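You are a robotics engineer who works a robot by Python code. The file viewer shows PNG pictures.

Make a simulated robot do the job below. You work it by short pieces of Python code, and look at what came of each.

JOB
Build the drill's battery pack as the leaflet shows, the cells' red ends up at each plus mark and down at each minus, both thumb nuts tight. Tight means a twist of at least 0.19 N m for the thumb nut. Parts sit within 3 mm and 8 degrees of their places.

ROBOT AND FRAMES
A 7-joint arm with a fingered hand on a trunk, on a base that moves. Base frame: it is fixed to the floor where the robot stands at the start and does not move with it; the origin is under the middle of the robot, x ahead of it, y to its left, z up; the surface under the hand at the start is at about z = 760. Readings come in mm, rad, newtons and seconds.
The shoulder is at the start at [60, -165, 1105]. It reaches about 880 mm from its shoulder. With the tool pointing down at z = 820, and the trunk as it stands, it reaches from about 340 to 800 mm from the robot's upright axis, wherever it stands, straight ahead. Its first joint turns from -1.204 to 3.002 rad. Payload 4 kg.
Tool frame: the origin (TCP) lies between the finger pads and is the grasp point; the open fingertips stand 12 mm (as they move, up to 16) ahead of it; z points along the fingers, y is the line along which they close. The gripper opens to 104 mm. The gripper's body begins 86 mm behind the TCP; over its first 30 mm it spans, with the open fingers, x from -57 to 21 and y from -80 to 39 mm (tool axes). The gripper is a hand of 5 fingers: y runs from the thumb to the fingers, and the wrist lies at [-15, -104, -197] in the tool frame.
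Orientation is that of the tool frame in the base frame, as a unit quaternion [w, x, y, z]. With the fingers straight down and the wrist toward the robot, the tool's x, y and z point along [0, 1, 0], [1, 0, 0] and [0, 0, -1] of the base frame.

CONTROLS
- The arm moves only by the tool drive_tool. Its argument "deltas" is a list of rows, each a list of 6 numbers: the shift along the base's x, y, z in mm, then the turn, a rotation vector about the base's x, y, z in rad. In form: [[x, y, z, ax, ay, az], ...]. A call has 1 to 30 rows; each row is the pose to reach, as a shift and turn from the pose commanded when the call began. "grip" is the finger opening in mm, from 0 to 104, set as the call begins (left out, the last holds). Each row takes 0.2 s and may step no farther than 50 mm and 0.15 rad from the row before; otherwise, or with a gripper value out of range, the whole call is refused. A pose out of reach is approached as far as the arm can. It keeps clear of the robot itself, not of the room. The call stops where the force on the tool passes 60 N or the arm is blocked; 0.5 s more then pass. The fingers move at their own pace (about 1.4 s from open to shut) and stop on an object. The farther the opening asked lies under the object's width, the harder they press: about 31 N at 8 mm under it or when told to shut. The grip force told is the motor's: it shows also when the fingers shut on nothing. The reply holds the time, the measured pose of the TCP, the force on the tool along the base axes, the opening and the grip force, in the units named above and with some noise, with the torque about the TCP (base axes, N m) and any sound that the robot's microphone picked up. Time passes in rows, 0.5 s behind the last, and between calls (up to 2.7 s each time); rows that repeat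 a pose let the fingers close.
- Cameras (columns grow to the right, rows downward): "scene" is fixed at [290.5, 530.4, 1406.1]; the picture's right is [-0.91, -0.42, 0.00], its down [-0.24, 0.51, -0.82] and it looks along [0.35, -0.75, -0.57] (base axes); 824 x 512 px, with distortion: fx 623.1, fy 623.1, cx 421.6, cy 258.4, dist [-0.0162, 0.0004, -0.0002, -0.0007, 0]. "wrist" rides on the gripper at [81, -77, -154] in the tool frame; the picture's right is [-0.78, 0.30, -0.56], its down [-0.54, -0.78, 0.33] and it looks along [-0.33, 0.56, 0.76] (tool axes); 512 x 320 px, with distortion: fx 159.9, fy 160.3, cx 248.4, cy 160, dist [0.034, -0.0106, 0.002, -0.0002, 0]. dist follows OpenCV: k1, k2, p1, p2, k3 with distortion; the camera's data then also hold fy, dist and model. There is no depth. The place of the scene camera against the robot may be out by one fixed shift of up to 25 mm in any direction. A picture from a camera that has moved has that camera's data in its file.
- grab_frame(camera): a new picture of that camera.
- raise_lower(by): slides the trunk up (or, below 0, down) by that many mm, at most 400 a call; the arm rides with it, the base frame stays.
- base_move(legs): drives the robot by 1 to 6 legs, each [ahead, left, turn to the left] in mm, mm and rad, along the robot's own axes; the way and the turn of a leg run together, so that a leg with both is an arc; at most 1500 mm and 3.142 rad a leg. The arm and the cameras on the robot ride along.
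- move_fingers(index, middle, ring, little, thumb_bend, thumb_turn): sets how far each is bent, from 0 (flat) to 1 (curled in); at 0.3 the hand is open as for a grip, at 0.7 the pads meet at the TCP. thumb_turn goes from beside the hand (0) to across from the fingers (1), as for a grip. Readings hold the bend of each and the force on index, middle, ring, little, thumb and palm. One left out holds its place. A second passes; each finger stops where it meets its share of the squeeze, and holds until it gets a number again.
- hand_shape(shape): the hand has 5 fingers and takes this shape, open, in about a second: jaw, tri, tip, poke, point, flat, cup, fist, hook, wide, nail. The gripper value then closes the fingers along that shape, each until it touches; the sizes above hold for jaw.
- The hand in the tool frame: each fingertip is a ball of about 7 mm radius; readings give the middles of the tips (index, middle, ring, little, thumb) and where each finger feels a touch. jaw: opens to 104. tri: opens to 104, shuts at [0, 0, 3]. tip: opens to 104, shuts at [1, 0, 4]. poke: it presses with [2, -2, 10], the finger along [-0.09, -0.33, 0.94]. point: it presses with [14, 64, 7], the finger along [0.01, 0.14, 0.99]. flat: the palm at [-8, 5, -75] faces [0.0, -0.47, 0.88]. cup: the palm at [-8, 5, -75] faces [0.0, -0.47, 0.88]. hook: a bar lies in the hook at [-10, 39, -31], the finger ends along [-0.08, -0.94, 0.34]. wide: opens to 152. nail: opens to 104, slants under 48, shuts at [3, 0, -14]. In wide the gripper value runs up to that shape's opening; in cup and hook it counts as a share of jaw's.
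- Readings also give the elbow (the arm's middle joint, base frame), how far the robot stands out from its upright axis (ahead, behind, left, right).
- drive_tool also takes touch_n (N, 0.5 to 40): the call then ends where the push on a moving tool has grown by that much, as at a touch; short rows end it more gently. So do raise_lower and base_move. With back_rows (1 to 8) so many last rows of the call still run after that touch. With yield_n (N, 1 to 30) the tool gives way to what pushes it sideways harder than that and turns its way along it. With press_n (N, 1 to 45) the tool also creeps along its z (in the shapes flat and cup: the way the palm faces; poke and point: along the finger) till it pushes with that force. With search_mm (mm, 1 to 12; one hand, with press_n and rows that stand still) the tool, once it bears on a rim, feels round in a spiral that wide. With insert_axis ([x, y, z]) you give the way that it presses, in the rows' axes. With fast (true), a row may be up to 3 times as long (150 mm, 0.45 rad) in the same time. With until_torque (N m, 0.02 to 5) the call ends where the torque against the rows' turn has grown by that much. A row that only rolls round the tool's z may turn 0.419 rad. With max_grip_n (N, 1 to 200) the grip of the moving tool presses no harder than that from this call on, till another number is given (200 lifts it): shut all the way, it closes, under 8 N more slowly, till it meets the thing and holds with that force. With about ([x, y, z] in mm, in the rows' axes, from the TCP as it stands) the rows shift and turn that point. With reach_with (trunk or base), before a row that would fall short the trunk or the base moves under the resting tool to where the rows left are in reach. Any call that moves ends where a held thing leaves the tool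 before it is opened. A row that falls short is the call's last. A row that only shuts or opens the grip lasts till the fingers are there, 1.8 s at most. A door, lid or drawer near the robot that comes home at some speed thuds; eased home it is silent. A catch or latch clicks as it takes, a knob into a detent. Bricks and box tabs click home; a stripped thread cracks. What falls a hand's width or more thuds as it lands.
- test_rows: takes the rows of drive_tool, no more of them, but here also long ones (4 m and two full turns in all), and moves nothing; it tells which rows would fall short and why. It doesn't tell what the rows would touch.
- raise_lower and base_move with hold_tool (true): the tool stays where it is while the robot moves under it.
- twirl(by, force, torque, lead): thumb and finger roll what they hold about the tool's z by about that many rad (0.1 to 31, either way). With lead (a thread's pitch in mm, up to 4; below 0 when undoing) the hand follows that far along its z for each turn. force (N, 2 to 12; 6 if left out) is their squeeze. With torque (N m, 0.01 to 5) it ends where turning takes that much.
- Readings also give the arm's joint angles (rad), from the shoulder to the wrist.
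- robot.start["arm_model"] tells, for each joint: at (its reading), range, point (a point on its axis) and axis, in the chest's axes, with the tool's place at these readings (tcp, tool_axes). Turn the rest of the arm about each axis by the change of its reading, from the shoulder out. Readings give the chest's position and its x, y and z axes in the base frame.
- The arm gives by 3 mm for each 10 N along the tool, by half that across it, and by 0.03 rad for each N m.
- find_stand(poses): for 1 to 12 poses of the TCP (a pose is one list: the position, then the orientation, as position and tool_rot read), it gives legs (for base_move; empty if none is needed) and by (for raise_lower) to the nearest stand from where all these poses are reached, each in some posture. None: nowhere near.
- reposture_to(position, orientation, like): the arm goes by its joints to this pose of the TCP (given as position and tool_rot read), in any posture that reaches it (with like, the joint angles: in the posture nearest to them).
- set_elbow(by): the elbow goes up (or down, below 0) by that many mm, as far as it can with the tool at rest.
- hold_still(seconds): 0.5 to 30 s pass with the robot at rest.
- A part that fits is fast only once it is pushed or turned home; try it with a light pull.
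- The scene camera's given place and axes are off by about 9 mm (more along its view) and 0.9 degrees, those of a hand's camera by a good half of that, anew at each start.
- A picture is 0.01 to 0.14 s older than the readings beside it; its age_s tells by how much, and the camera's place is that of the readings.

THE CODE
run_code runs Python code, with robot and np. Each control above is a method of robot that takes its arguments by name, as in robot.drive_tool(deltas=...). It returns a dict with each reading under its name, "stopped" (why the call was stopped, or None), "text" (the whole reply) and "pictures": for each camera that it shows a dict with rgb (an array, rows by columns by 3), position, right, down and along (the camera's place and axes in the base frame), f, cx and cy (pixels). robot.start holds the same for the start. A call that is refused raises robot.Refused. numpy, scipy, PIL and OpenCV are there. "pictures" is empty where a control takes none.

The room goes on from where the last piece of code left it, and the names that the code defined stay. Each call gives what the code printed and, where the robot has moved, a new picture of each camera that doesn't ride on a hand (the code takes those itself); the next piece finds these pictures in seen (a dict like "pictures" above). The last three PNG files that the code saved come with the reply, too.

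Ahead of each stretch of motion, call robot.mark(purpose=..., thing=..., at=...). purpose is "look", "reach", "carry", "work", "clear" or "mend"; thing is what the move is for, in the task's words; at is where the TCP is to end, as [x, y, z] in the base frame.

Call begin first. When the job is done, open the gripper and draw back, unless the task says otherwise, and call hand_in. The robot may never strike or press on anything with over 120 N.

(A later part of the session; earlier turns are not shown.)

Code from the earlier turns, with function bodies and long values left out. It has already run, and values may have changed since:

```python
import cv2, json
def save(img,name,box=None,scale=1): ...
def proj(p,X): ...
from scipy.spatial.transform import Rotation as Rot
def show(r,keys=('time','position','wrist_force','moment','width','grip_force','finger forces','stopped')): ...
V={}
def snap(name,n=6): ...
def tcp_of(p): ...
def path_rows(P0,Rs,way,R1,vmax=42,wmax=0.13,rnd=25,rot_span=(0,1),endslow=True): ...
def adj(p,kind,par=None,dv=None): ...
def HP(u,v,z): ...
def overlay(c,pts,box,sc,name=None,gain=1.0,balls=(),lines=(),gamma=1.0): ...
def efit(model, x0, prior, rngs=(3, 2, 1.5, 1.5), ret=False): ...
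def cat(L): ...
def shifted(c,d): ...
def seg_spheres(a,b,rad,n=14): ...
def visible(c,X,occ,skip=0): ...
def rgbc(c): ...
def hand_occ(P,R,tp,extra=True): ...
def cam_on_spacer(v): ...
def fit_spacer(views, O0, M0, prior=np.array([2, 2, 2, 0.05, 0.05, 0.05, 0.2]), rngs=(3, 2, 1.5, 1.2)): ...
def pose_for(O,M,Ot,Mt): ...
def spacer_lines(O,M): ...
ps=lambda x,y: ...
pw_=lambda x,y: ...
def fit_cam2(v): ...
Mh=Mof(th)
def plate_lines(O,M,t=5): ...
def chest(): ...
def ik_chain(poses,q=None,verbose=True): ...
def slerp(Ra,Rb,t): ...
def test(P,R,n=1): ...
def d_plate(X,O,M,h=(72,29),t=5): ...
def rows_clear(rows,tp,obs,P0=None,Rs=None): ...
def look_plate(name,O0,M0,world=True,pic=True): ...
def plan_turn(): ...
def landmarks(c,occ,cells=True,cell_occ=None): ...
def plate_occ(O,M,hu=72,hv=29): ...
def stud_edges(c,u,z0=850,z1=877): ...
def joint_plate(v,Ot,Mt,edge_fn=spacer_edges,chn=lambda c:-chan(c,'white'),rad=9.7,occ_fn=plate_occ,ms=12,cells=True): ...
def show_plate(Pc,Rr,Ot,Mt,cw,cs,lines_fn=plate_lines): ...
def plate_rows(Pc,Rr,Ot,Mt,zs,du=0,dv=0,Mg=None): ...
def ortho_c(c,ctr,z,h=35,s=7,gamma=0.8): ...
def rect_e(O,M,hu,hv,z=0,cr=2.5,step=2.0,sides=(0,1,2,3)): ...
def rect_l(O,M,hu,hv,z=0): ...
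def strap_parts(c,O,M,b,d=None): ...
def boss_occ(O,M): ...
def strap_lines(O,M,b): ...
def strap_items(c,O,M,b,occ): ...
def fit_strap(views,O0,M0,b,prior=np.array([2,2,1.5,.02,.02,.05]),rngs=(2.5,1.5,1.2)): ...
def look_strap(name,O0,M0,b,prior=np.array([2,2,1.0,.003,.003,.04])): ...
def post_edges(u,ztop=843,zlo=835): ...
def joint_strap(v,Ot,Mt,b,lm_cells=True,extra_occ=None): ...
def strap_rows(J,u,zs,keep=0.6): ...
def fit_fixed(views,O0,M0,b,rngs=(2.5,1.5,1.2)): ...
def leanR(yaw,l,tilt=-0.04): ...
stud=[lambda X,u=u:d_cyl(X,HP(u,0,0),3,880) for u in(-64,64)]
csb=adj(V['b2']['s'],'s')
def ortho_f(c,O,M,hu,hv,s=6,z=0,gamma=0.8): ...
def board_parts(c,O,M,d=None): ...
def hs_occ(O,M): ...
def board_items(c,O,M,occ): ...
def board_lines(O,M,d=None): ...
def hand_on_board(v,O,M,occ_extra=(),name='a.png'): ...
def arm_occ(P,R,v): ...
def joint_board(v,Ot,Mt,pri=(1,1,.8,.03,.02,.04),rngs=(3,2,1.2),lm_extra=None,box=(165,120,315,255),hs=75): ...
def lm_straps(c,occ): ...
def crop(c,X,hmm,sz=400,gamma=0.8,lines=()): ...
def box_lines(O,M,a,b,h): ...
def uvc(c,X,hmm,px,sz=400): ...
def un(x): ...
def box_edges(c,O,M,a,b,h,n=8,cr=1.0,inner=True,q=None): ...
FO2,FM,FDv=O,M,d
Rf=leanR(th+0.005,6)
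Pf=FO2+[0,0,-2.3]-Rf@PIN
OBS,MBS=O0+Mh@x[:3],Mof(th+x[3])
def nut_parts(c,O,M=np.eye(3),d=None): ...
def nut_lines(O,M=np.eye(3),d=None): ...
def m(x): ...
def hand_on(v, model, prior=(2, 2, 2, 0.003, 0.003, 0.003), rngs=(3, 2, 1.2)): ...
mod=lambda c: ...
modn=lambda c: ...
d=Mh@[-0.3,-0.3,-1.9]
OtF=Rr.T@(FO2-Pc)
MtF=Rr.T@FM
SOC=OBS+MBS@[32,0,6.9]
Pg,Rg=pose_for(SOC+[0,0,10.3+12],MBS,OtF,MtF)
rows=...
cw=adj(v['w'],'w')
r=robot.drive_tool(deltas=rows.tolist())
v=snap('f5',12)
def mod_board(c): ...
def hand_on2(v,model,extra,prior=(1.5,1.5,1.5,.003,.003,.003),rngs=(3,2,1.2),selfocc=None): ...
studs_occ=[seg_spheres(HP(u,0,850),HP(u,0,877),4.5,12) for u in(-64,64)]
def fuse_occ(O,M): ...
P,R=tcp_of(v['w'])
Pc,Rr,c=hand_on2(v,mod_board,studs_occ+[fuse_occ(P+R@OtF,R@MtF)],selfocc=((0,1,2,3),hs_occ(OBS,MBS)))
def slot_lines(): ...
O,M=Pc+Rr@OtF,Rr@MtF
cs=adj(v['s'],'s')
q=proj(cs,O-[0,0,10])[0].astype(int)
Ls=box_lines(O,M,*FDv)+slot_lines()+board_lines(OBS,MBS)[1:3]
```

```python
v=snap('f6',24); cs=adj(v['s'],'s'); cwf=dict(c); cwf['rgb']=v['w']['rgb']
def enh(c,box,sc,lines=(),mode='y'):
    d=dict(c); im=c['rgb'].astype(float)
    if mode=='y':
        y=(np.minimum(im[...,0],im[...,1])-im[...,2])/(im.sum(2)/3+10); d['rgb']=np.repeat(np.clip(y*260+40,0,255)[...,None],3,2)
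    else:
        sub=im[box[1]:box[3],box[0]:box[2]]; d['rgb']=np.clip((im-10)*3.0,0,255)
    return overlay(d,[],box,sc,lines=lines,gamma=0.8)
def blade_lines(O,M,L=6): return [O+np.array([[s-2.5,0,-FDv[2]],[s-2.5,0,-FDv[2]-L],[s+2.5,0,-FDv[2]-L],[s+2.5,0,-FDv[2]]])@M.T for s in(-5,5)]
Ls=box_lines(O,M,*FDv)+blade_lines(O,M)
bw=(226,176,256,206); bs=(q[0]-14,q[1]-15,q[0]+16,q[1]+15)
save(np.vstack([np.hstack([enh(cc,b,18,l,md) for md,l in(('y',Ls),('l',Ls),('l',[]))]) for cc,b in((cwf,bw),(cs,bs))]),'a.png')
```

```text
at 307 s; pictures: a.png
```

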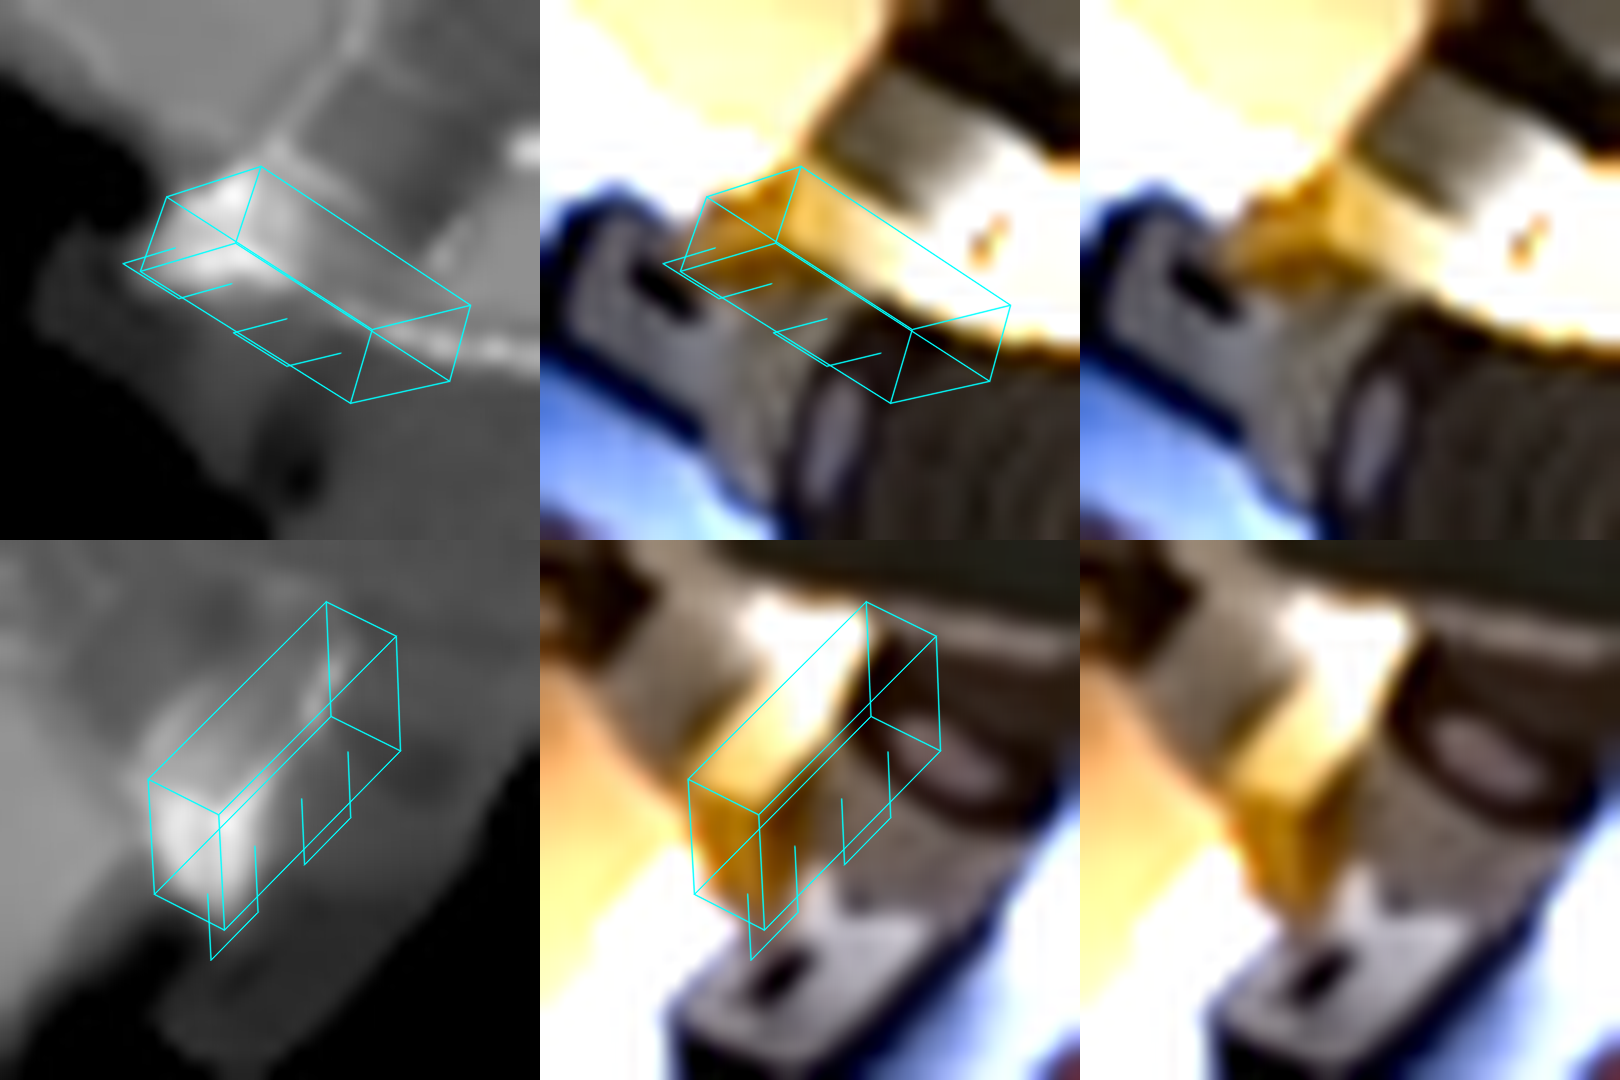

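```python
Pg,Rg=pose_for(SOC+MBS@[0,0.25,21.38],MBS,OtF,MtF); d=Pg-Pc; rv=Rot.from_matrix(Rg@Rr.T).as_rotvec(); print(np.round(d,2),np.round(rv,4))
robot.mark(purpose='work',thing='fuse',at=list(np.round(Pg-[0,0,11.1],1)))
rows=[list(d+[0,0,-z])+list(rv) for z in (1,2.5,3.8,5,6.2,7.5,9,10.5,12,13.2)]
r=robot.drive_tool(deltas=rows,touch_n=2.0); show(r); print(r['fingertips'])
def look_fuse(name):
    global Pc,Rr,v
    v=snap(name,16); P,R=tcp_of(v['w'])
    Pc,Rr,c=hand_on2(v,mod_board,studs_occ+[fuse_occ(P+R@OtF,R@MtF)],selfocc=((0,1,2,3),hs_occ(OBS,MBS)))
    O,M=Pc+Rr@OtF,Rr@MtF; print('fuse bottom vs socket',np.round(MBS.T@(O+M@[0,0,-10.3]-SOC),2),np.round(Rot.from_matrix(MBS.T@M).as_rotvec(),3))
    cs=adj(v['s'],'s'); q=proj(cs,O-[0,0,8])[0].astype(int); Ls=box_lines(O,M,*FDv)+blade_lines(O,M)[:1]+slot_lines()[:1]+board_lines(OBS,MBS)[2:3]
    save(np.vstack([np.hstack([overlay(c,[],(218,170,268,210),15,lines=l,gamma=0.55),overlay(cs,[],(q[0]-25,q[1]-20,q[0]+25,q[1]+20),15,lines=l,gamma=0.55)]) for l in(Ls,[])]),'a.png')
look_fuse('f7')
```

```text
[ 0.43 -1.49 -0.  ] [ 0.0016  0.005  -0.0098]
time 308.9 | position [557.0, 73.5, 871.2] | wrist_force [-1.0, -0.8, 1.1] | moment [0.04, 0.0, -0.01] | width 1.4 | grip_force 7.5 | finger forces [7.4, 0.0, 0.1, 0.0, 8.1, 0.0] | stopped stopped in row 8: the force on the tool changed by as much as was asked; the commanded pose now lies on the row's line, as far along as the tool got
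   >> touch: [[1.8, 2.0, 4.7], -, -, -, [1.1, -3.7, 2.8]] / stopped in row 8: the force on the tool changed by as much as was asked; the commanded pose now lies on the row's line, as far along as the tool got
[[1.4, 5.1, 3.7], [-8.6, -2.5, -58.2], [-25.2, -3.7, -65.9], [-37.2, -6.3, -70.4], [1.0, -10.5, 3.2]]
corr [-0.71  1.82 -0.03] [-0.0036 -0.008   0.0016] (310, 313, 0.17) [196] [20, 0, 9, 33, 40, 2, 13]
fuse bottom vs socket [0.75 0.05 5.44] [ 0.006  0.001 -0.002]
at 309 s; pictures: scene, a.png
```

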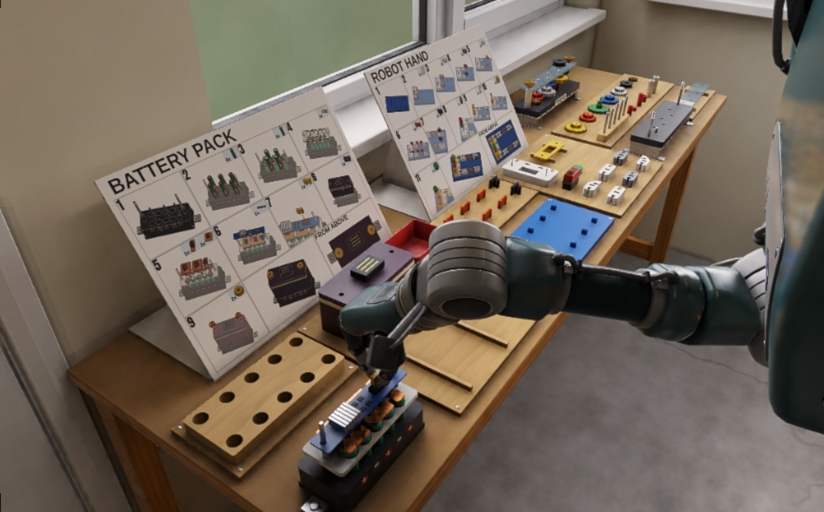

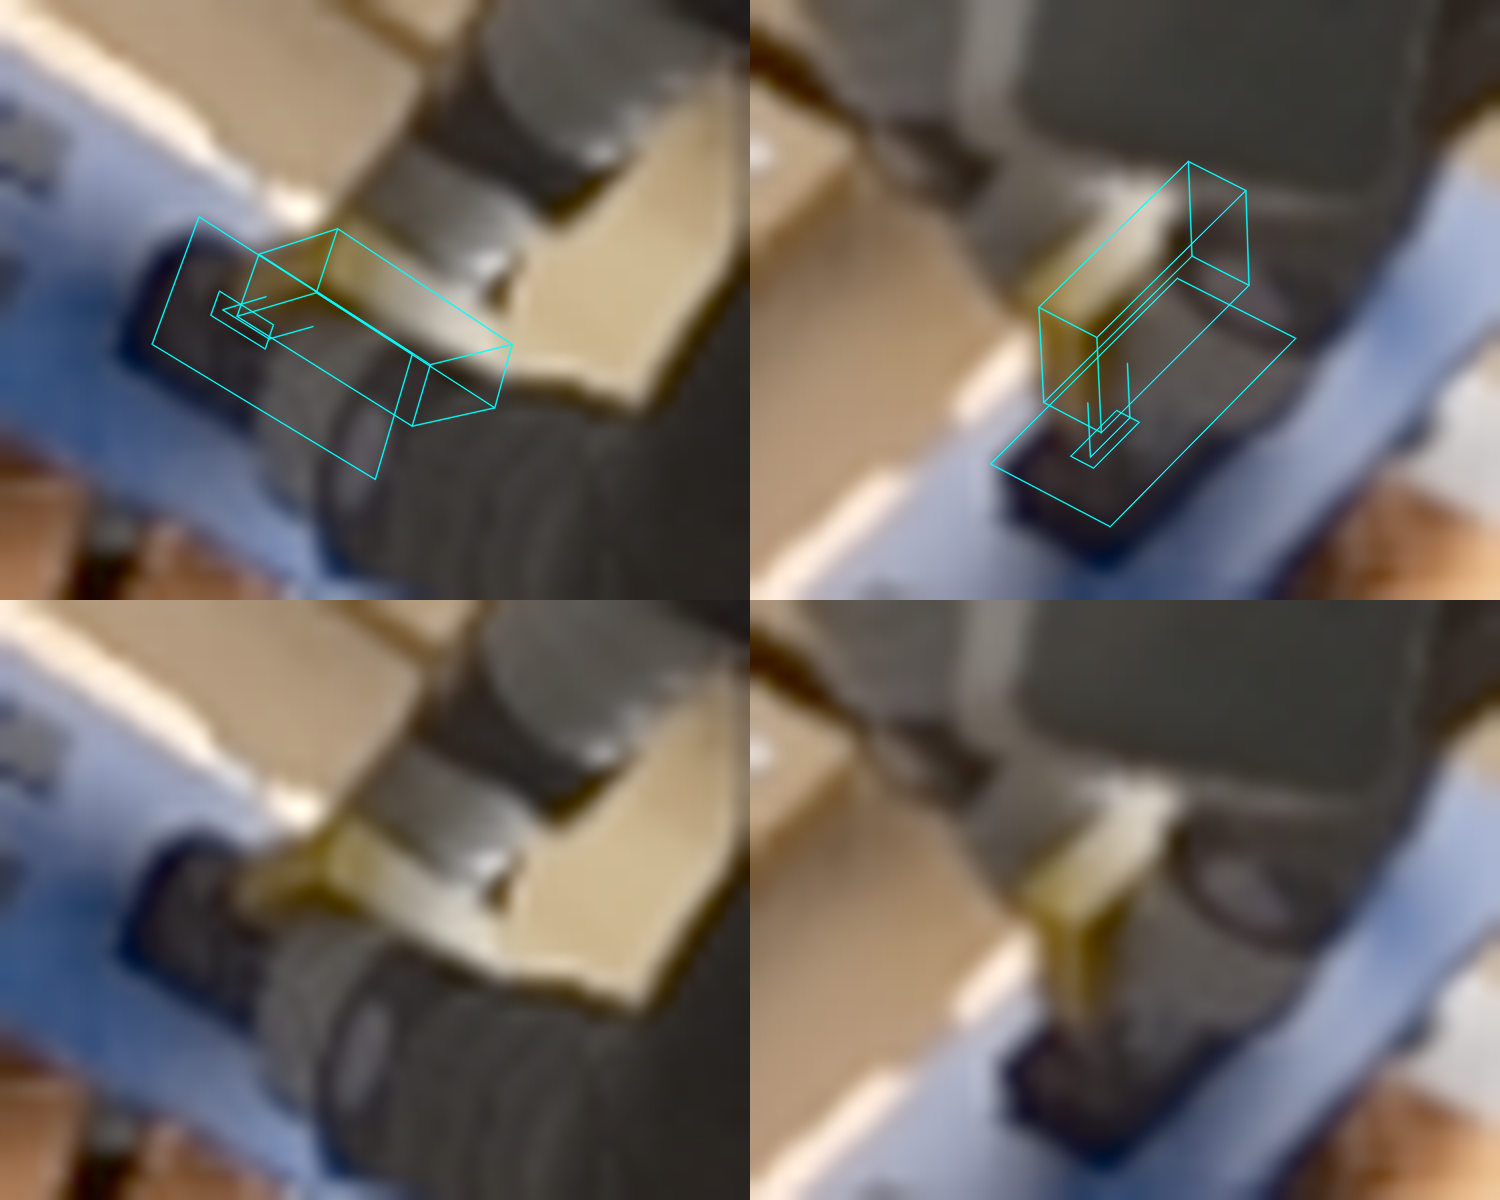

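```python
v=snap('f8',30)
P,R=tcp_of(v['w'])
Pc,Rr,c=hand_on2(v,mod_board,studs_occ+[fuse_occ(P+R@OtF,R@MtF)],selfocc=((0,1,2,3),hs_occ(OBS,MBS)))
cs=adj(v['s'],'s'); O,M=Pc+Rr@OtF,Rr@MtF
def fuse_vis_edges(O,M):
    a,b,h=FDv; L=[]
    def seg(p0,p1,nrm,n=6):
        X=np.linspace(p0,p1,n); t=np.array(p1,float)-p0; t/=np.linalg.norm(t); return O+X@M.T,np.tile(M@t,(n,1)),O+(X+nrm)@M.T
    return [seg([-a,-b+1,0],[-a,b-1,0],[-1,0,0],4),seg([-a+1,b,0],[a-3,b,0],[0,1,0],10),seg([-a+1,-b,0],[-a+8,-b,0],[0,-1,0],6),seg([-a,b,-1.5],[-a,b,-h+1.5],[0,1,0]),seg([-a,-b,-1.5],[-a,-b,-h+1.5],[0,-1,0])]
chw,chs=rgbc(c),rgbc(cs)
def m(x):
    O2=O+MBS@x[:3]; M2=M@Rot.from_rotvec(x[3:6]).as_matrix(); E=cat(fuse_vis_edges(O2,M2)); return [(c,chw,*E,3),(cs,chs,*E,3)]
x,i=efit(m,np.array([0,0.5,0,0,0,0]),np.array([.7,.7,.3,.08,.04,.06]),(1.5,1.2,1.0)); print(np.round(x,3),i)
O2=O+MBS@x[:3]; M2=M@Rot.from_rotvec(x[3:6]).as_matrix()
for s in(-5,5): print('blade tip',s,np.round(MBS.T@(O2+M2@[s,0,-16.3]-SOC)-[s,0,0],2))
Ls=box_lines(O2,M2,*FDv)+blade_lines(O2,M2)[:1]+slot_lines()[:1]
q=proj(cs,O-[0,0,8])[0].astype(int); bs=(q[0]-14,q[1]-15,q[0]+16,q[1]+15)
def enh2(c,box,sc,lines=(),g=2.0,off=15):
    d=dict(c); d['rgb']=np.clip((c['rgb']-off)*g,0,255); return overlay(d,[],box,sc,lines=lines,gamma=0.7)
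cs6=adj(V['f6']['s'],'s'); q6=proj(cs,O+[0,0,5.6-8])[0].astype(int)
save(np.vstack([np.hstack([enh2(c,bw,18,Ls),enh2(c,bw,18),enh2(cwf,bw,18)]),np.hstack([enh2(cs,bs,18,Ls),enh2(cs,bs,18),enh2(cs6,bs,18)])]),'a.png')
```

```text
corr [-0.68  1.79 -0.09] [-0.0036 -0.0081  0.0017] (310, 313, 0.17) [196] [20, 0, 9, 33, 40, 2, 13]
[ 0.278  1.41   0.177 -0.02   0.009 -0.007] (62, 64, 0.14)
blade tip -5 [ 0.9   1.26 -0.4 ]
blade tip 5 [ 0.89  1.16 -0.49]
at 309 s; pictures: a.png
```

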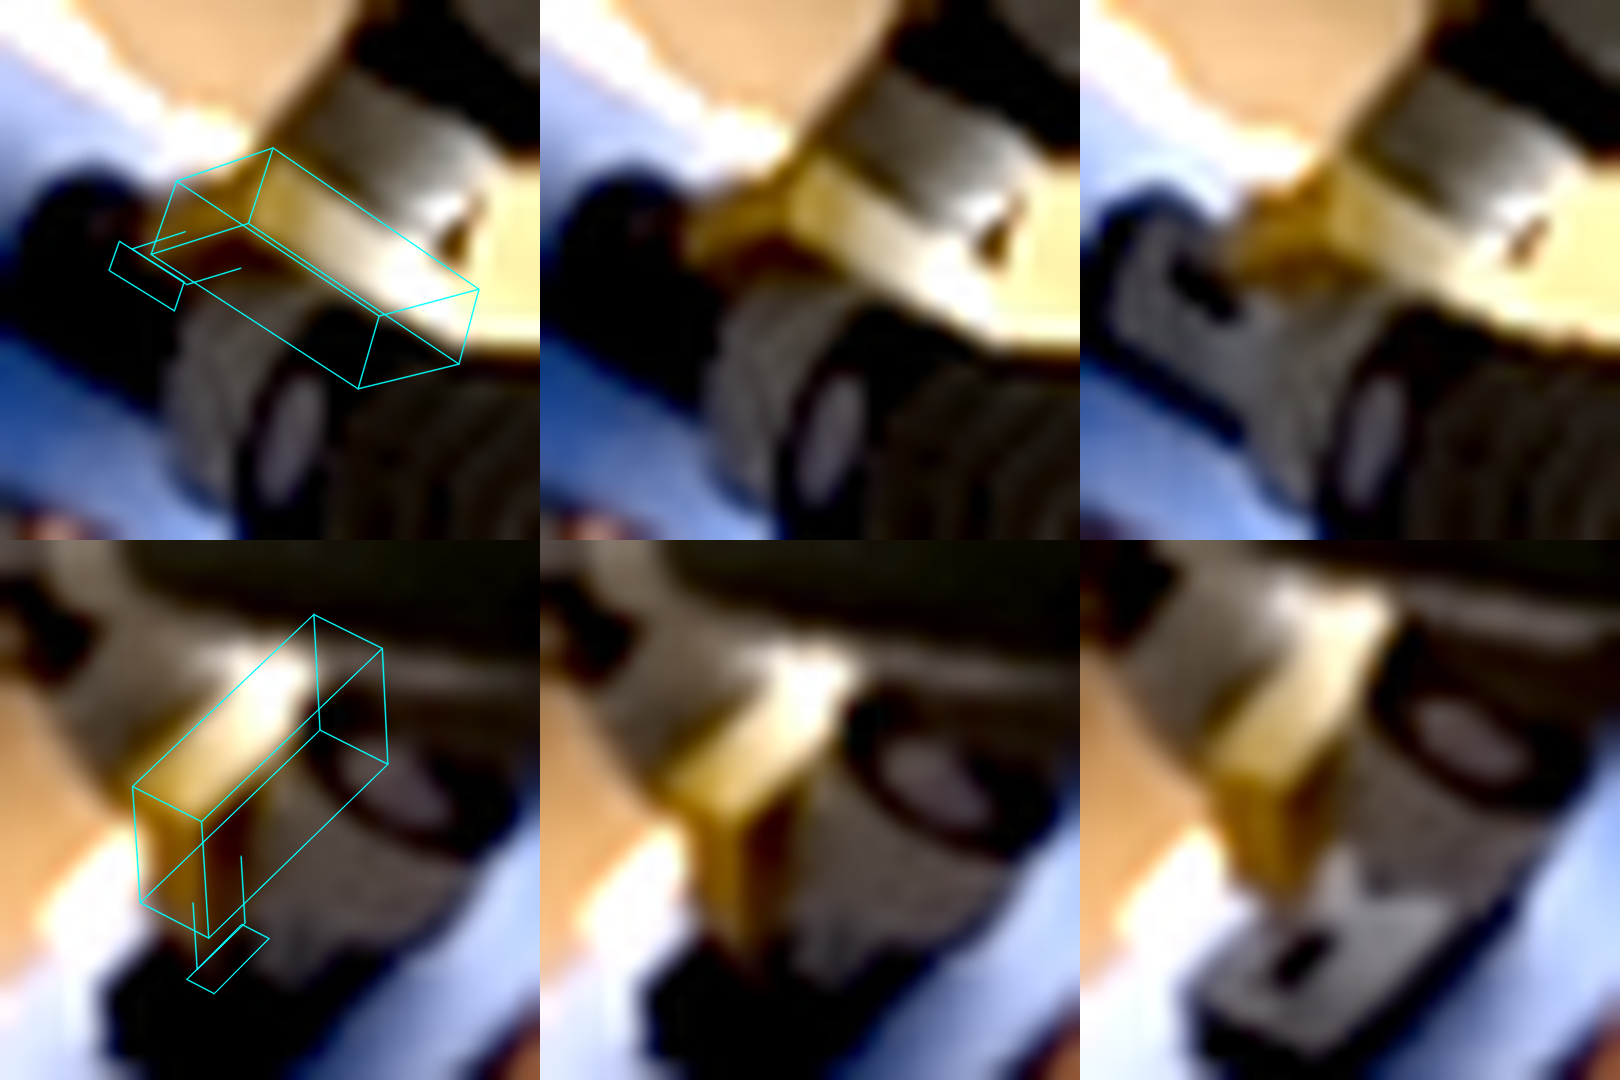

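```python
robot.mark(purpose='mend',thing='fuse',at=list(np.round(Pc-[0,0,5.5],1)))
d=MBS@[-0.6,-0.85,0]
rows=[list(d*k+[0,0,-z])+[0,0,0] for k,z in ((0.3,-1.2),(1,-1.0),(1,0.2),(1,1.4),(1,2.6),(1,3.8),(1,5),(1,6.2),(1,7.2))]
r=robot.drive_tool(deltas=rows,touch_n=3.0); show(r); print(r['fingertips'])
def look_fuse(name,x0=(0,0.5,0,0,0,0)):
    global Pc,Rr,v
    v=snap(name,24); P,R=tcp_of(v['w'])
    Pc,Rr,c=hand_on2(v,mod_board,studs_occ+[fuse_occ(P+R@OtF,R@MtF)],selfocc=((0,1,2,3),hs_occ(OBS,MBS)))
    cs=adj(v['s'],'s'); O,M=Pc+Rr@OtF,Rr@MtF; chw,chs=rgbc(c),rgbc(cs)
    print('nominal bottom vs socket',np.round(MBS.T@(O+M@[0,0,-10.3]-SOC),2))
    def m(x):
        E=cat(fuse_vis_edges(O+MBS@x[:3],M@Rot.from_rotvec(x[3:6]).as_matrix())); return [(c,chw,*E,3),(cs,chs,*E,3)]
    x,i=efit(m,np.array(x0,float),np.array([.7,.7,.4,.08,.04,.06]),(1.5,1.2,1.0)); print(np.round(x,3),i)
    O2=O+MBS@x[:3]; M2=M@Rot.from_rotvec(x[3:6]).as_matrix()
    for s in(-5,5): print('blade tip',s,np.round(MBS.T@(O2+M2@[s,0,-16.3]-SOC)-[s,0,0],2))
    Ls=box_lines(O2,M2,*FDv)+blade_lines(O2,M2)[:1]+slot_lines()[:1]+board_lines(OBS,MBS)[2:3]
    q=proj(cs,O-[0,0,8])[0].astype(int); bs=(q[0]-20,q[1]-15,q[0]+20,q[1]+15); bw=(220,176,260,206)
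    save(np.vstack([np.hstack([enh2(cc,b,18,Ls),enh2(cc,b,18)]) for cc,b in((c,bw),(cs,bs))]),'a.png')
look_fuse('f9')
```

```text
time 310.7 | position [556.7, 74.7, 870.8] | wrist_force [0.5, 0.6, 1.9] | moment [-0.01, -0.02, -0.01] | width 1.4 | grip_force 8.2 | finger forces [8.0, 0.0, 0.0, 0.0, 7.9, 0.0] | stopped stopped in row 7: the force on the tool changed by as much as was asked; the commanded pose now lies on the row's line, as far along as the tool got
   >> touch: [[2.3, 1.7, 4.2], -, -, -, [0.6, -4.2, 3.6]] / stopped in row 7: the force on the tool changed by as much as was asked; the commanded pose now lies on the row's line, as far along as the tool got
[[1.4, 5.1, 3.7], [-8.6, -2.5, -58.2], [-25.2, -3.7, -65.9], [-37.2, -6.3, -70.4], [1.3, -8.6, 3.3]]
corr [ 0.32  1.31 -0.43] [-0.0006 -0.0034 -0.0012] (313, 315, 0.17) [198] [19, 0, 9, 34, 40, 2, 13]
nominal bottom vs socket [ 0.77 -0.41  5.71]
[ 0.138  1.395  0.108 -0.014  0.006  0.017] (63, 64, 0.13)
blade tip -5 [ 0.81  0.71 -0.14]
blade tip 5 [ 0.81  0.85 -0.21]
at 311 s; pictures: scene, a.png
```

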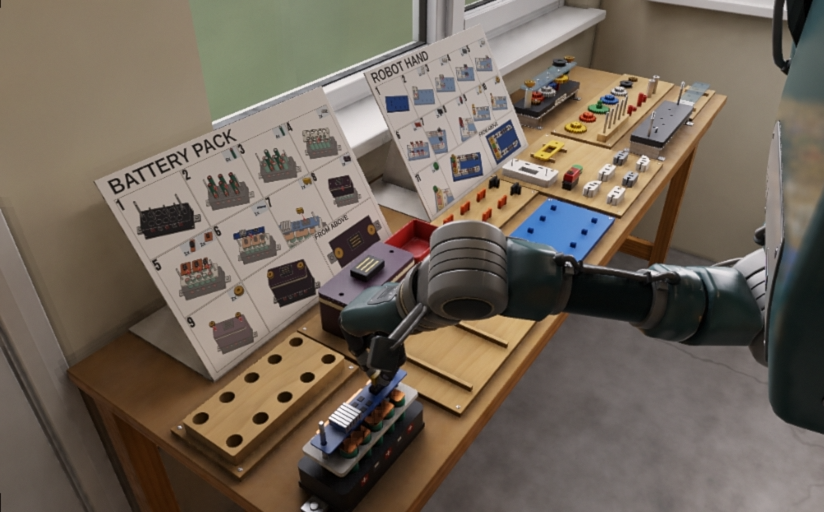

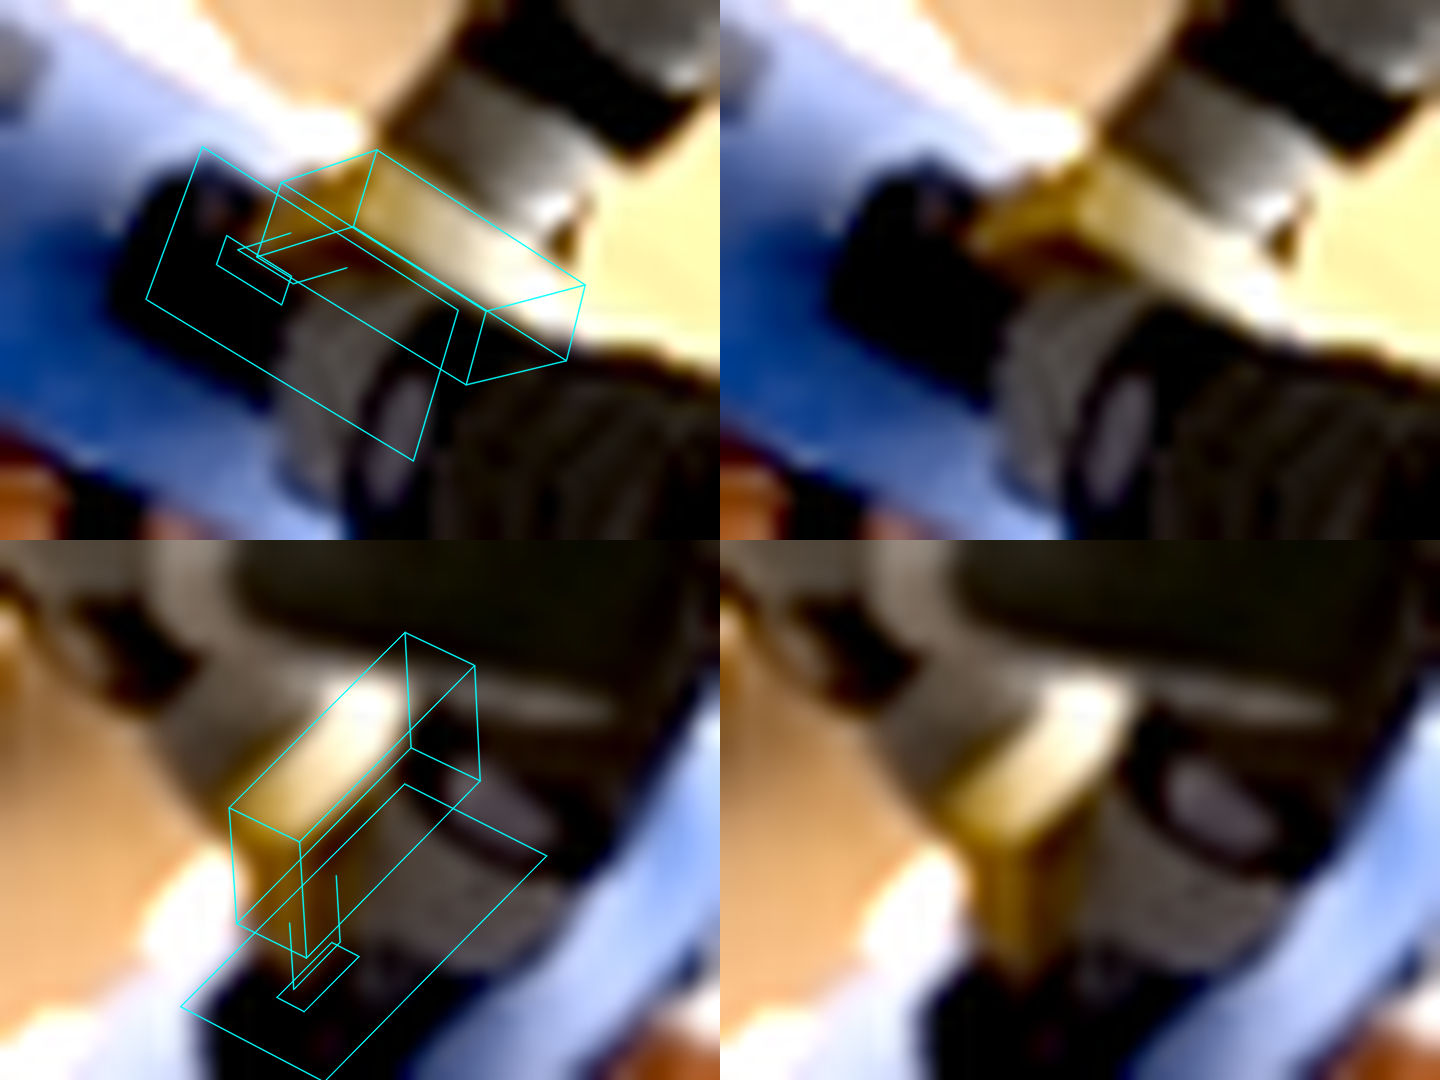

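```python
def sharp(c,amt=1.5,s=0.9):
    d=dict(c); im=c['rgb'].astype(np.float32); d['rgb']=np.clip(im+amt*(im-cv2.GaussianBlur(im,(0,0),s)),0,255); return d
v6=V['f6']; P6,R6=tcp_of(v6['w'])
Pc6,Rr6,c6=hand_on2(v6,mod_board,studs_occ+[fuse_occ(P6+R6@OtF,R6@MtF)],selfocc=((0,1,2,3),hs_occ(OBS,MBS)))
O6,M6=Pc6+Rr6@OtF,Rr6@MtF; q=proj(cs6,O6-[0,0,10])[0].astype(int); b_=(q[0]-12,q[1]-12,q[0]+12,q[1]+12)
tick=[O6+np.array([[-7.5,0,-z],[-2.5,0,-z]])@M6.T for z in(10,12,14,16,18)]
cs4=adj(V['f4']['s'],'s'); cw4=adj(V['f4']['w'],'w')
row1=np.hstack([enh2(sharp(cs6),b_,22,l,1.7) for l in ([],tick)]+[cv2.resize(crop(sharp(cs4),FO2+[0,0,0],20,528),(528,528))])
blk=lambda z:[rect_l(np.r_[FO2[:2],z],FM,13,7)]
row2=np.hstack([crop(sharp(csb,1),FO2-[0,0,10],20,528,lines=blk(765.5)+blk(772)),crop(sharp(cs,1),FO2-[0,0,10],20,528,lines=[]),crop(sharp(cw4,.5),FO2-[0,0,10],20,528,lines=blk(765.5)+blk(772))])
save(np.vstack([row1,row2]),'a.png')
ims=[]
for k in ('c0','d0','d1','d3','d5','f5','s10','p1a','g1a'):
    pass
Lf=[(k,V[k]['w']) for k in ('d0','d3','d5','f6','a0','b2')]
save(np.vstack([np.hstack([cv2.resize(p['rgb'].astype(np.uint8)[:160,200:456],(640,400),interpolation=cv2.INTER_CUBIC) for k,p in Lf[i:i+3]]) for i in(0,3)]),'b.png')
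```

```text
corr [ 0.72  1.   -0.94] [-0.0016 -0.0059  0.0011] (312, 314, 0.17) [196] [19, 0, 9, 34, 40, 2, 14]
at 311 s; pictures: a.png, b.png
```

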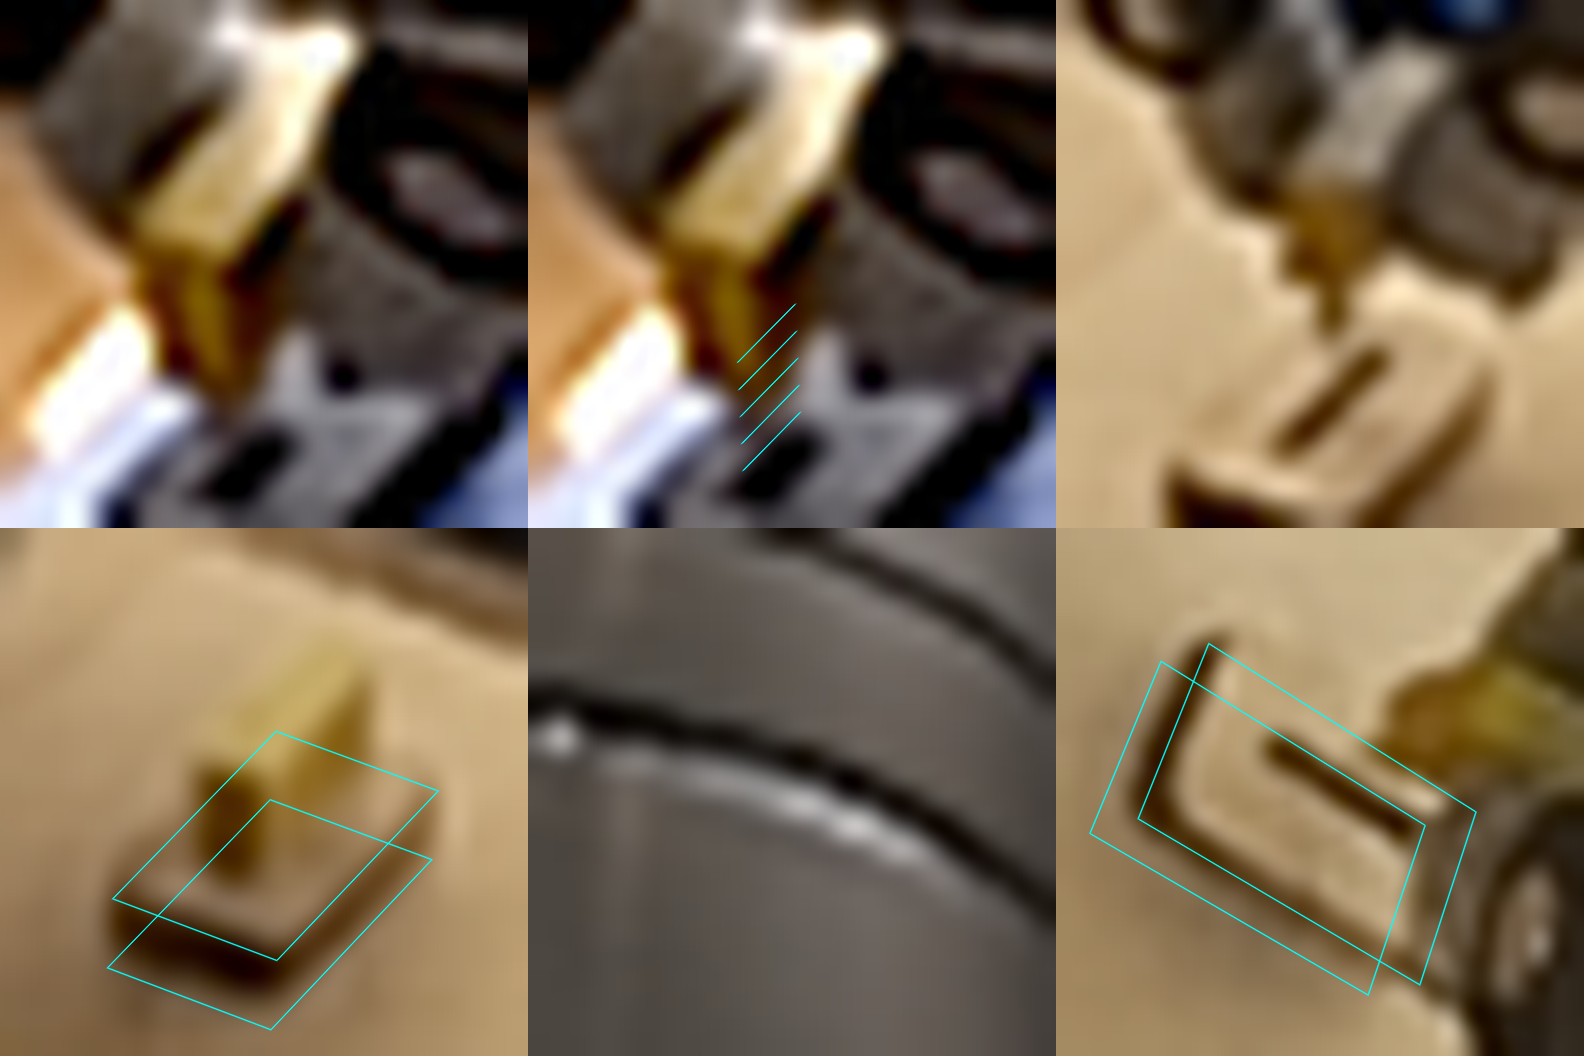

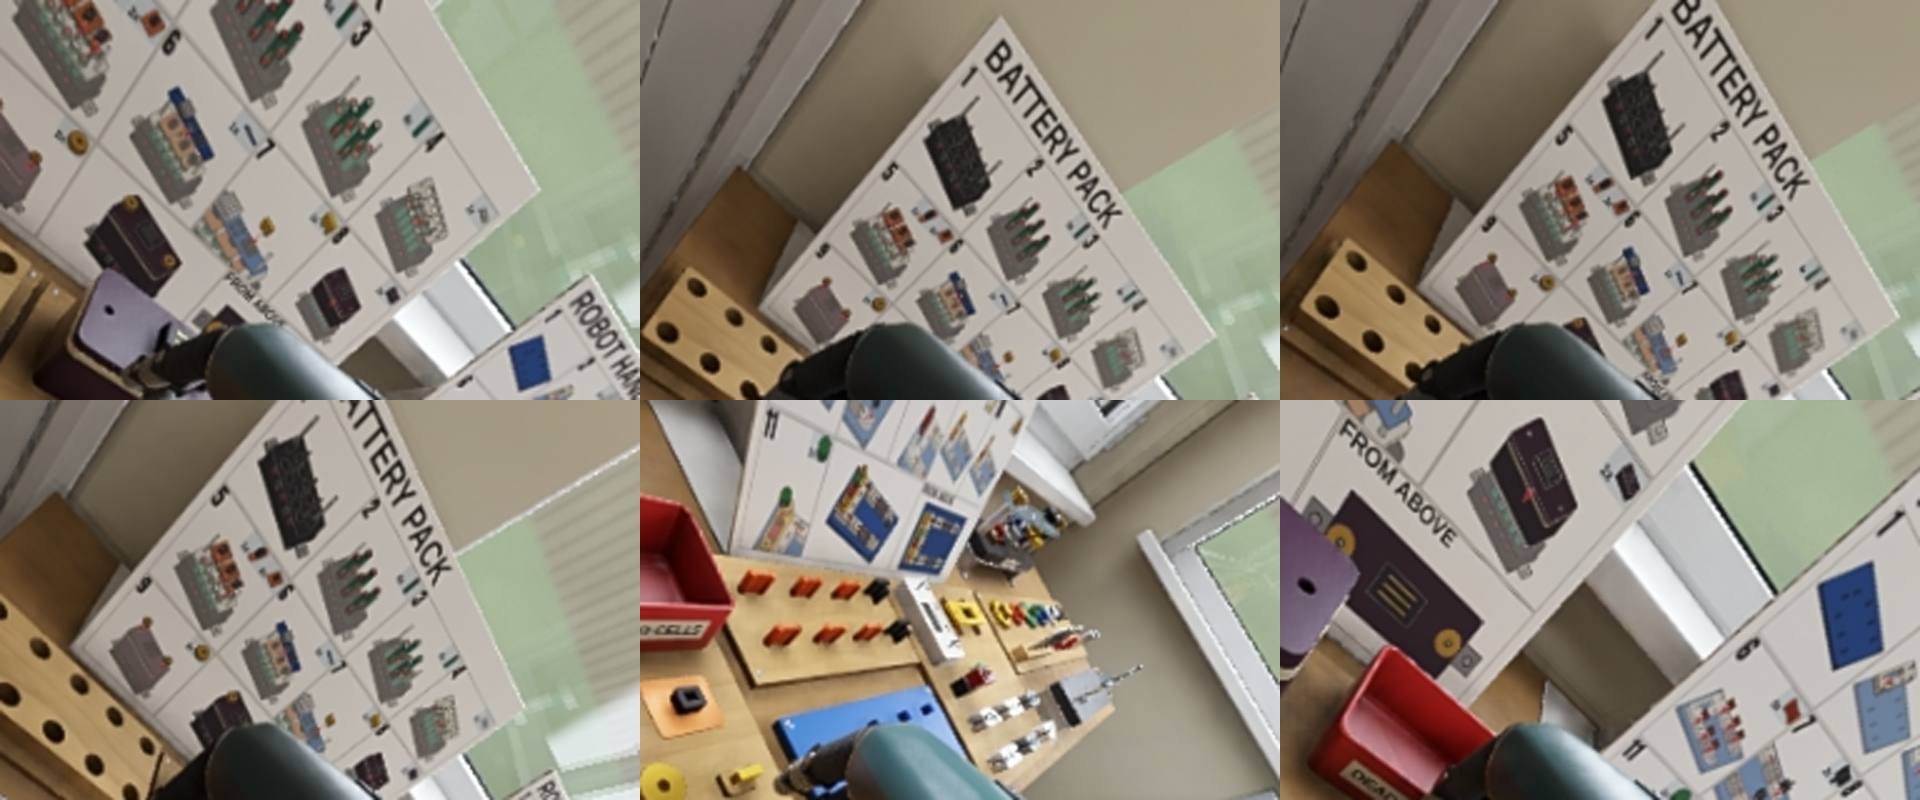

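```python
d=MBS@[-0.8,-0.3,0]
r=robot.drive_tool(deltas=[list(d*0.3+[0,0,1.6])+[0,0,0],list(d+[0,0,2.4])+[0,0,0]]); show(r); print(r['fingertips'])
look_fuse('f10')
```

```text
time 311.3 | position [556.7, 75.9, 873.1] | wrist_force [0.1, -0.9, -0.5] | moment [-0.01, 0.02, -0.02] | width 1.4 | grip_force 7.9 | finger forces [7.7, 0.0, 0.1, 0.0, 7.8, 0.1] | stopped None
   >> touch: [[1.6, 1.9, 4.1], -, -, -, [0.7, -4.7, 3.2]]
[[1.4, 5.1, 3.7], [-8.6, -2.5, -58.2], [-25.2, -3.7, -65.9], [-37.2, -6.3, -70.4], [1.3, -8.6, 3.3]]
corr [-1.09 -0.38 -0.17] [ 0.0025 -0.0037  0.0022] (310, 310, 0.17) [196] [17, 0, 9, 34, 40, 1, 13]
nominal bottom vs socket [ 0.29 -0.4   7.53]
[-0.071  1.196 -0.105 -0.022 -0.008  0.009] (63, 64, 0.15)
blade tip -5 [0.33 0.42 1.4 ]
blade tip 5 [0.33 0.49 1.45]
at 311 s; pictures: scene, a.png
```

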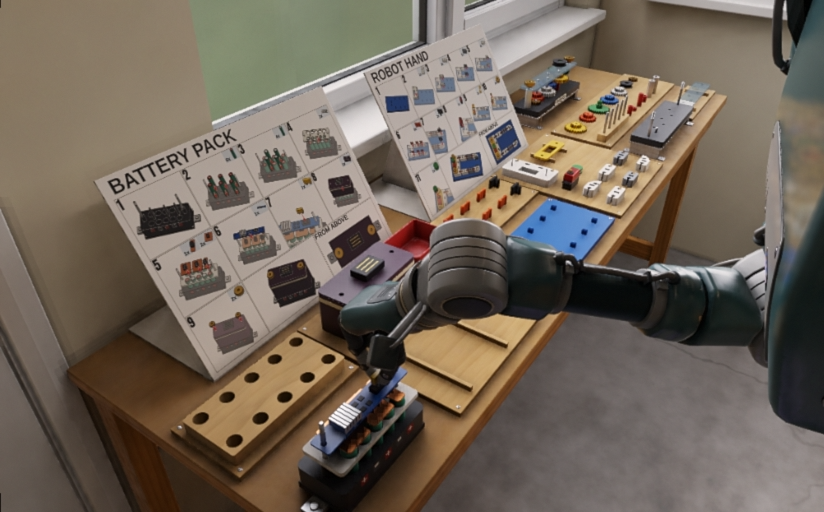

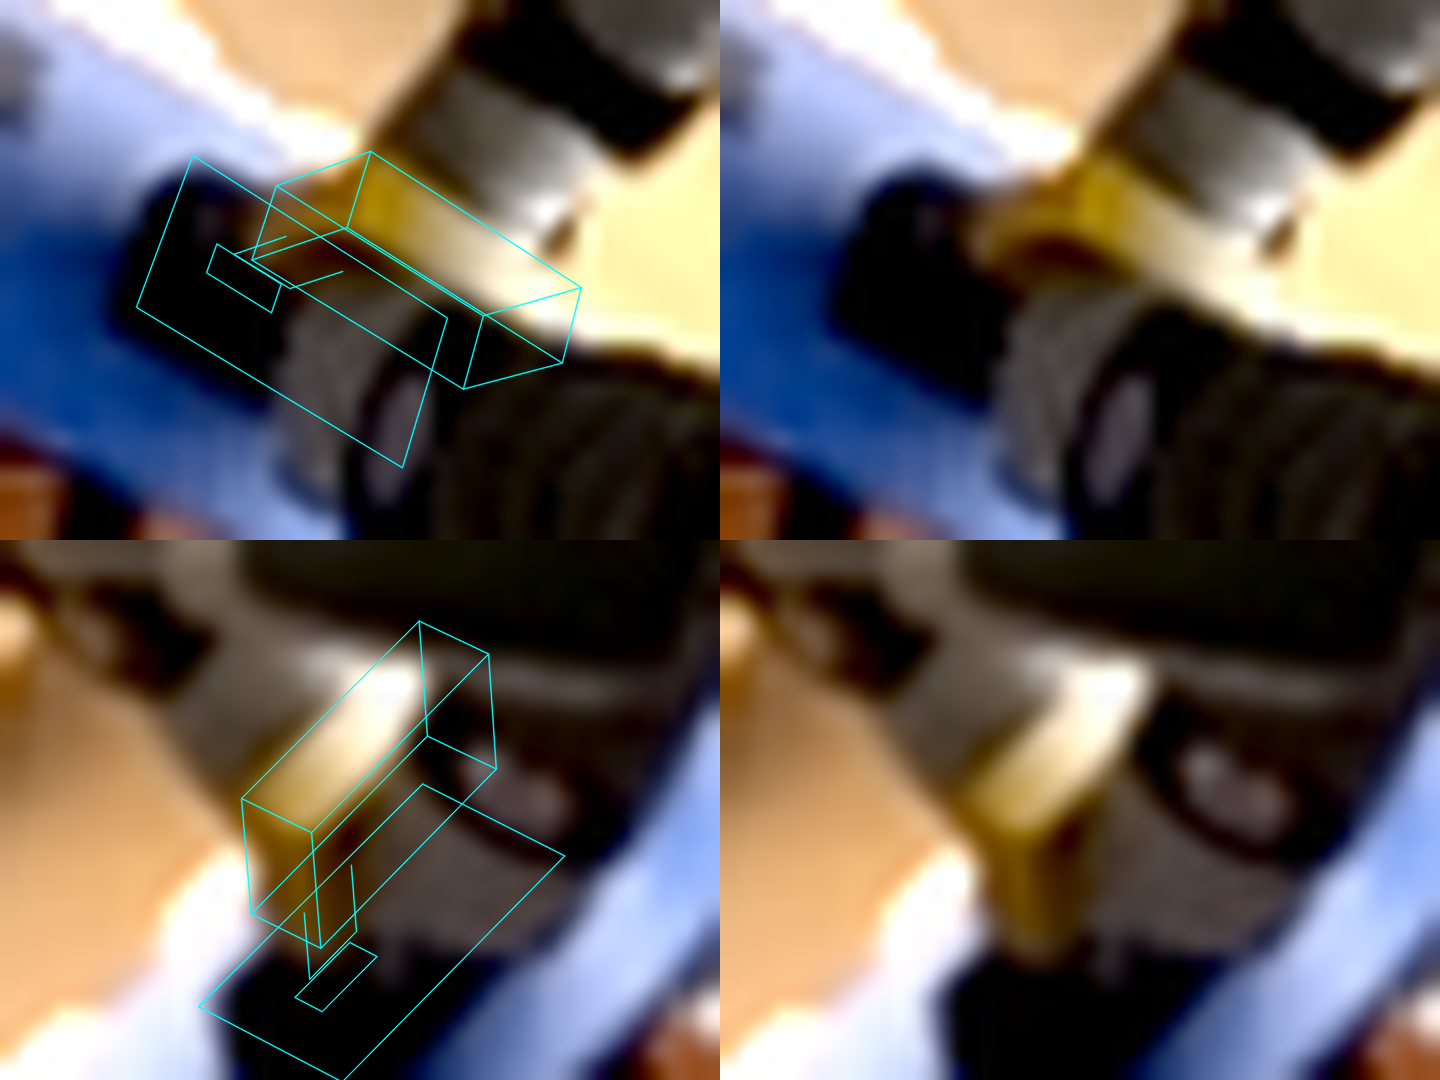

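```python
d=MBS@[-0.75,-0.85,0]
rows=[list(d+[0,0,-z])+[0,0,0] for z in (0,1,2,3,4,5.2,6.4,7.6,8.8,10)]
r=robot.drive_tool(deltas=rows,touch_n=3.5); show(r); print(r['fingertips'])
look_fuse('f11',(0,1.2,0,0,0,0))
```

```text
time 313.1 | position [555.7, 75.8, 871.5] | wrist_force [0.2, -0.8, 0.8] | moment [-0.03, -0.04, 0.07] | width 1.4 | grip_force 7.5 | finger forces [8.1, 0.0, 0.1, 0.0, 7.4, 0.0] | stopped stopped in row 6: the force on the tool changed by as much as was asked; the commanded pose now lies on the row's line, as far along as the tool got
   >> touch: [[2.2, 2.3, 4.6], -, -, -, [0.7, -4.1, 3.4]] / stopped in row 6: the force on the tool changed by as much as was asked; the commanded pose now lies on the row's line, as far along as the tool got
[[2.1, 6.9, 3.8], [-8.6, -2.5, -58.2], [-25.2, -3.7, -65.9], [-37.2, -6.3, -70.4], [1.3, -8.6, 3.3]]
corr [ 0.32  0.8  -0.04] [-0.0012 -0.0007  0.0018] (309, 310, 0.17) [194] [20, 0, 9, 33, 40, 2, 12]
nominal bottom vs socket [-0.36 -1.    6.31]
[-0.002  1.478 -0.084 -0.012 -0.025  0.041] (59, 64, 0.25)
blade tip -5 [0.06 0.1  0.11]
blade tip 5 [0.04 0.5  0.35]
at 313 s; pictures: scene, a.png
```

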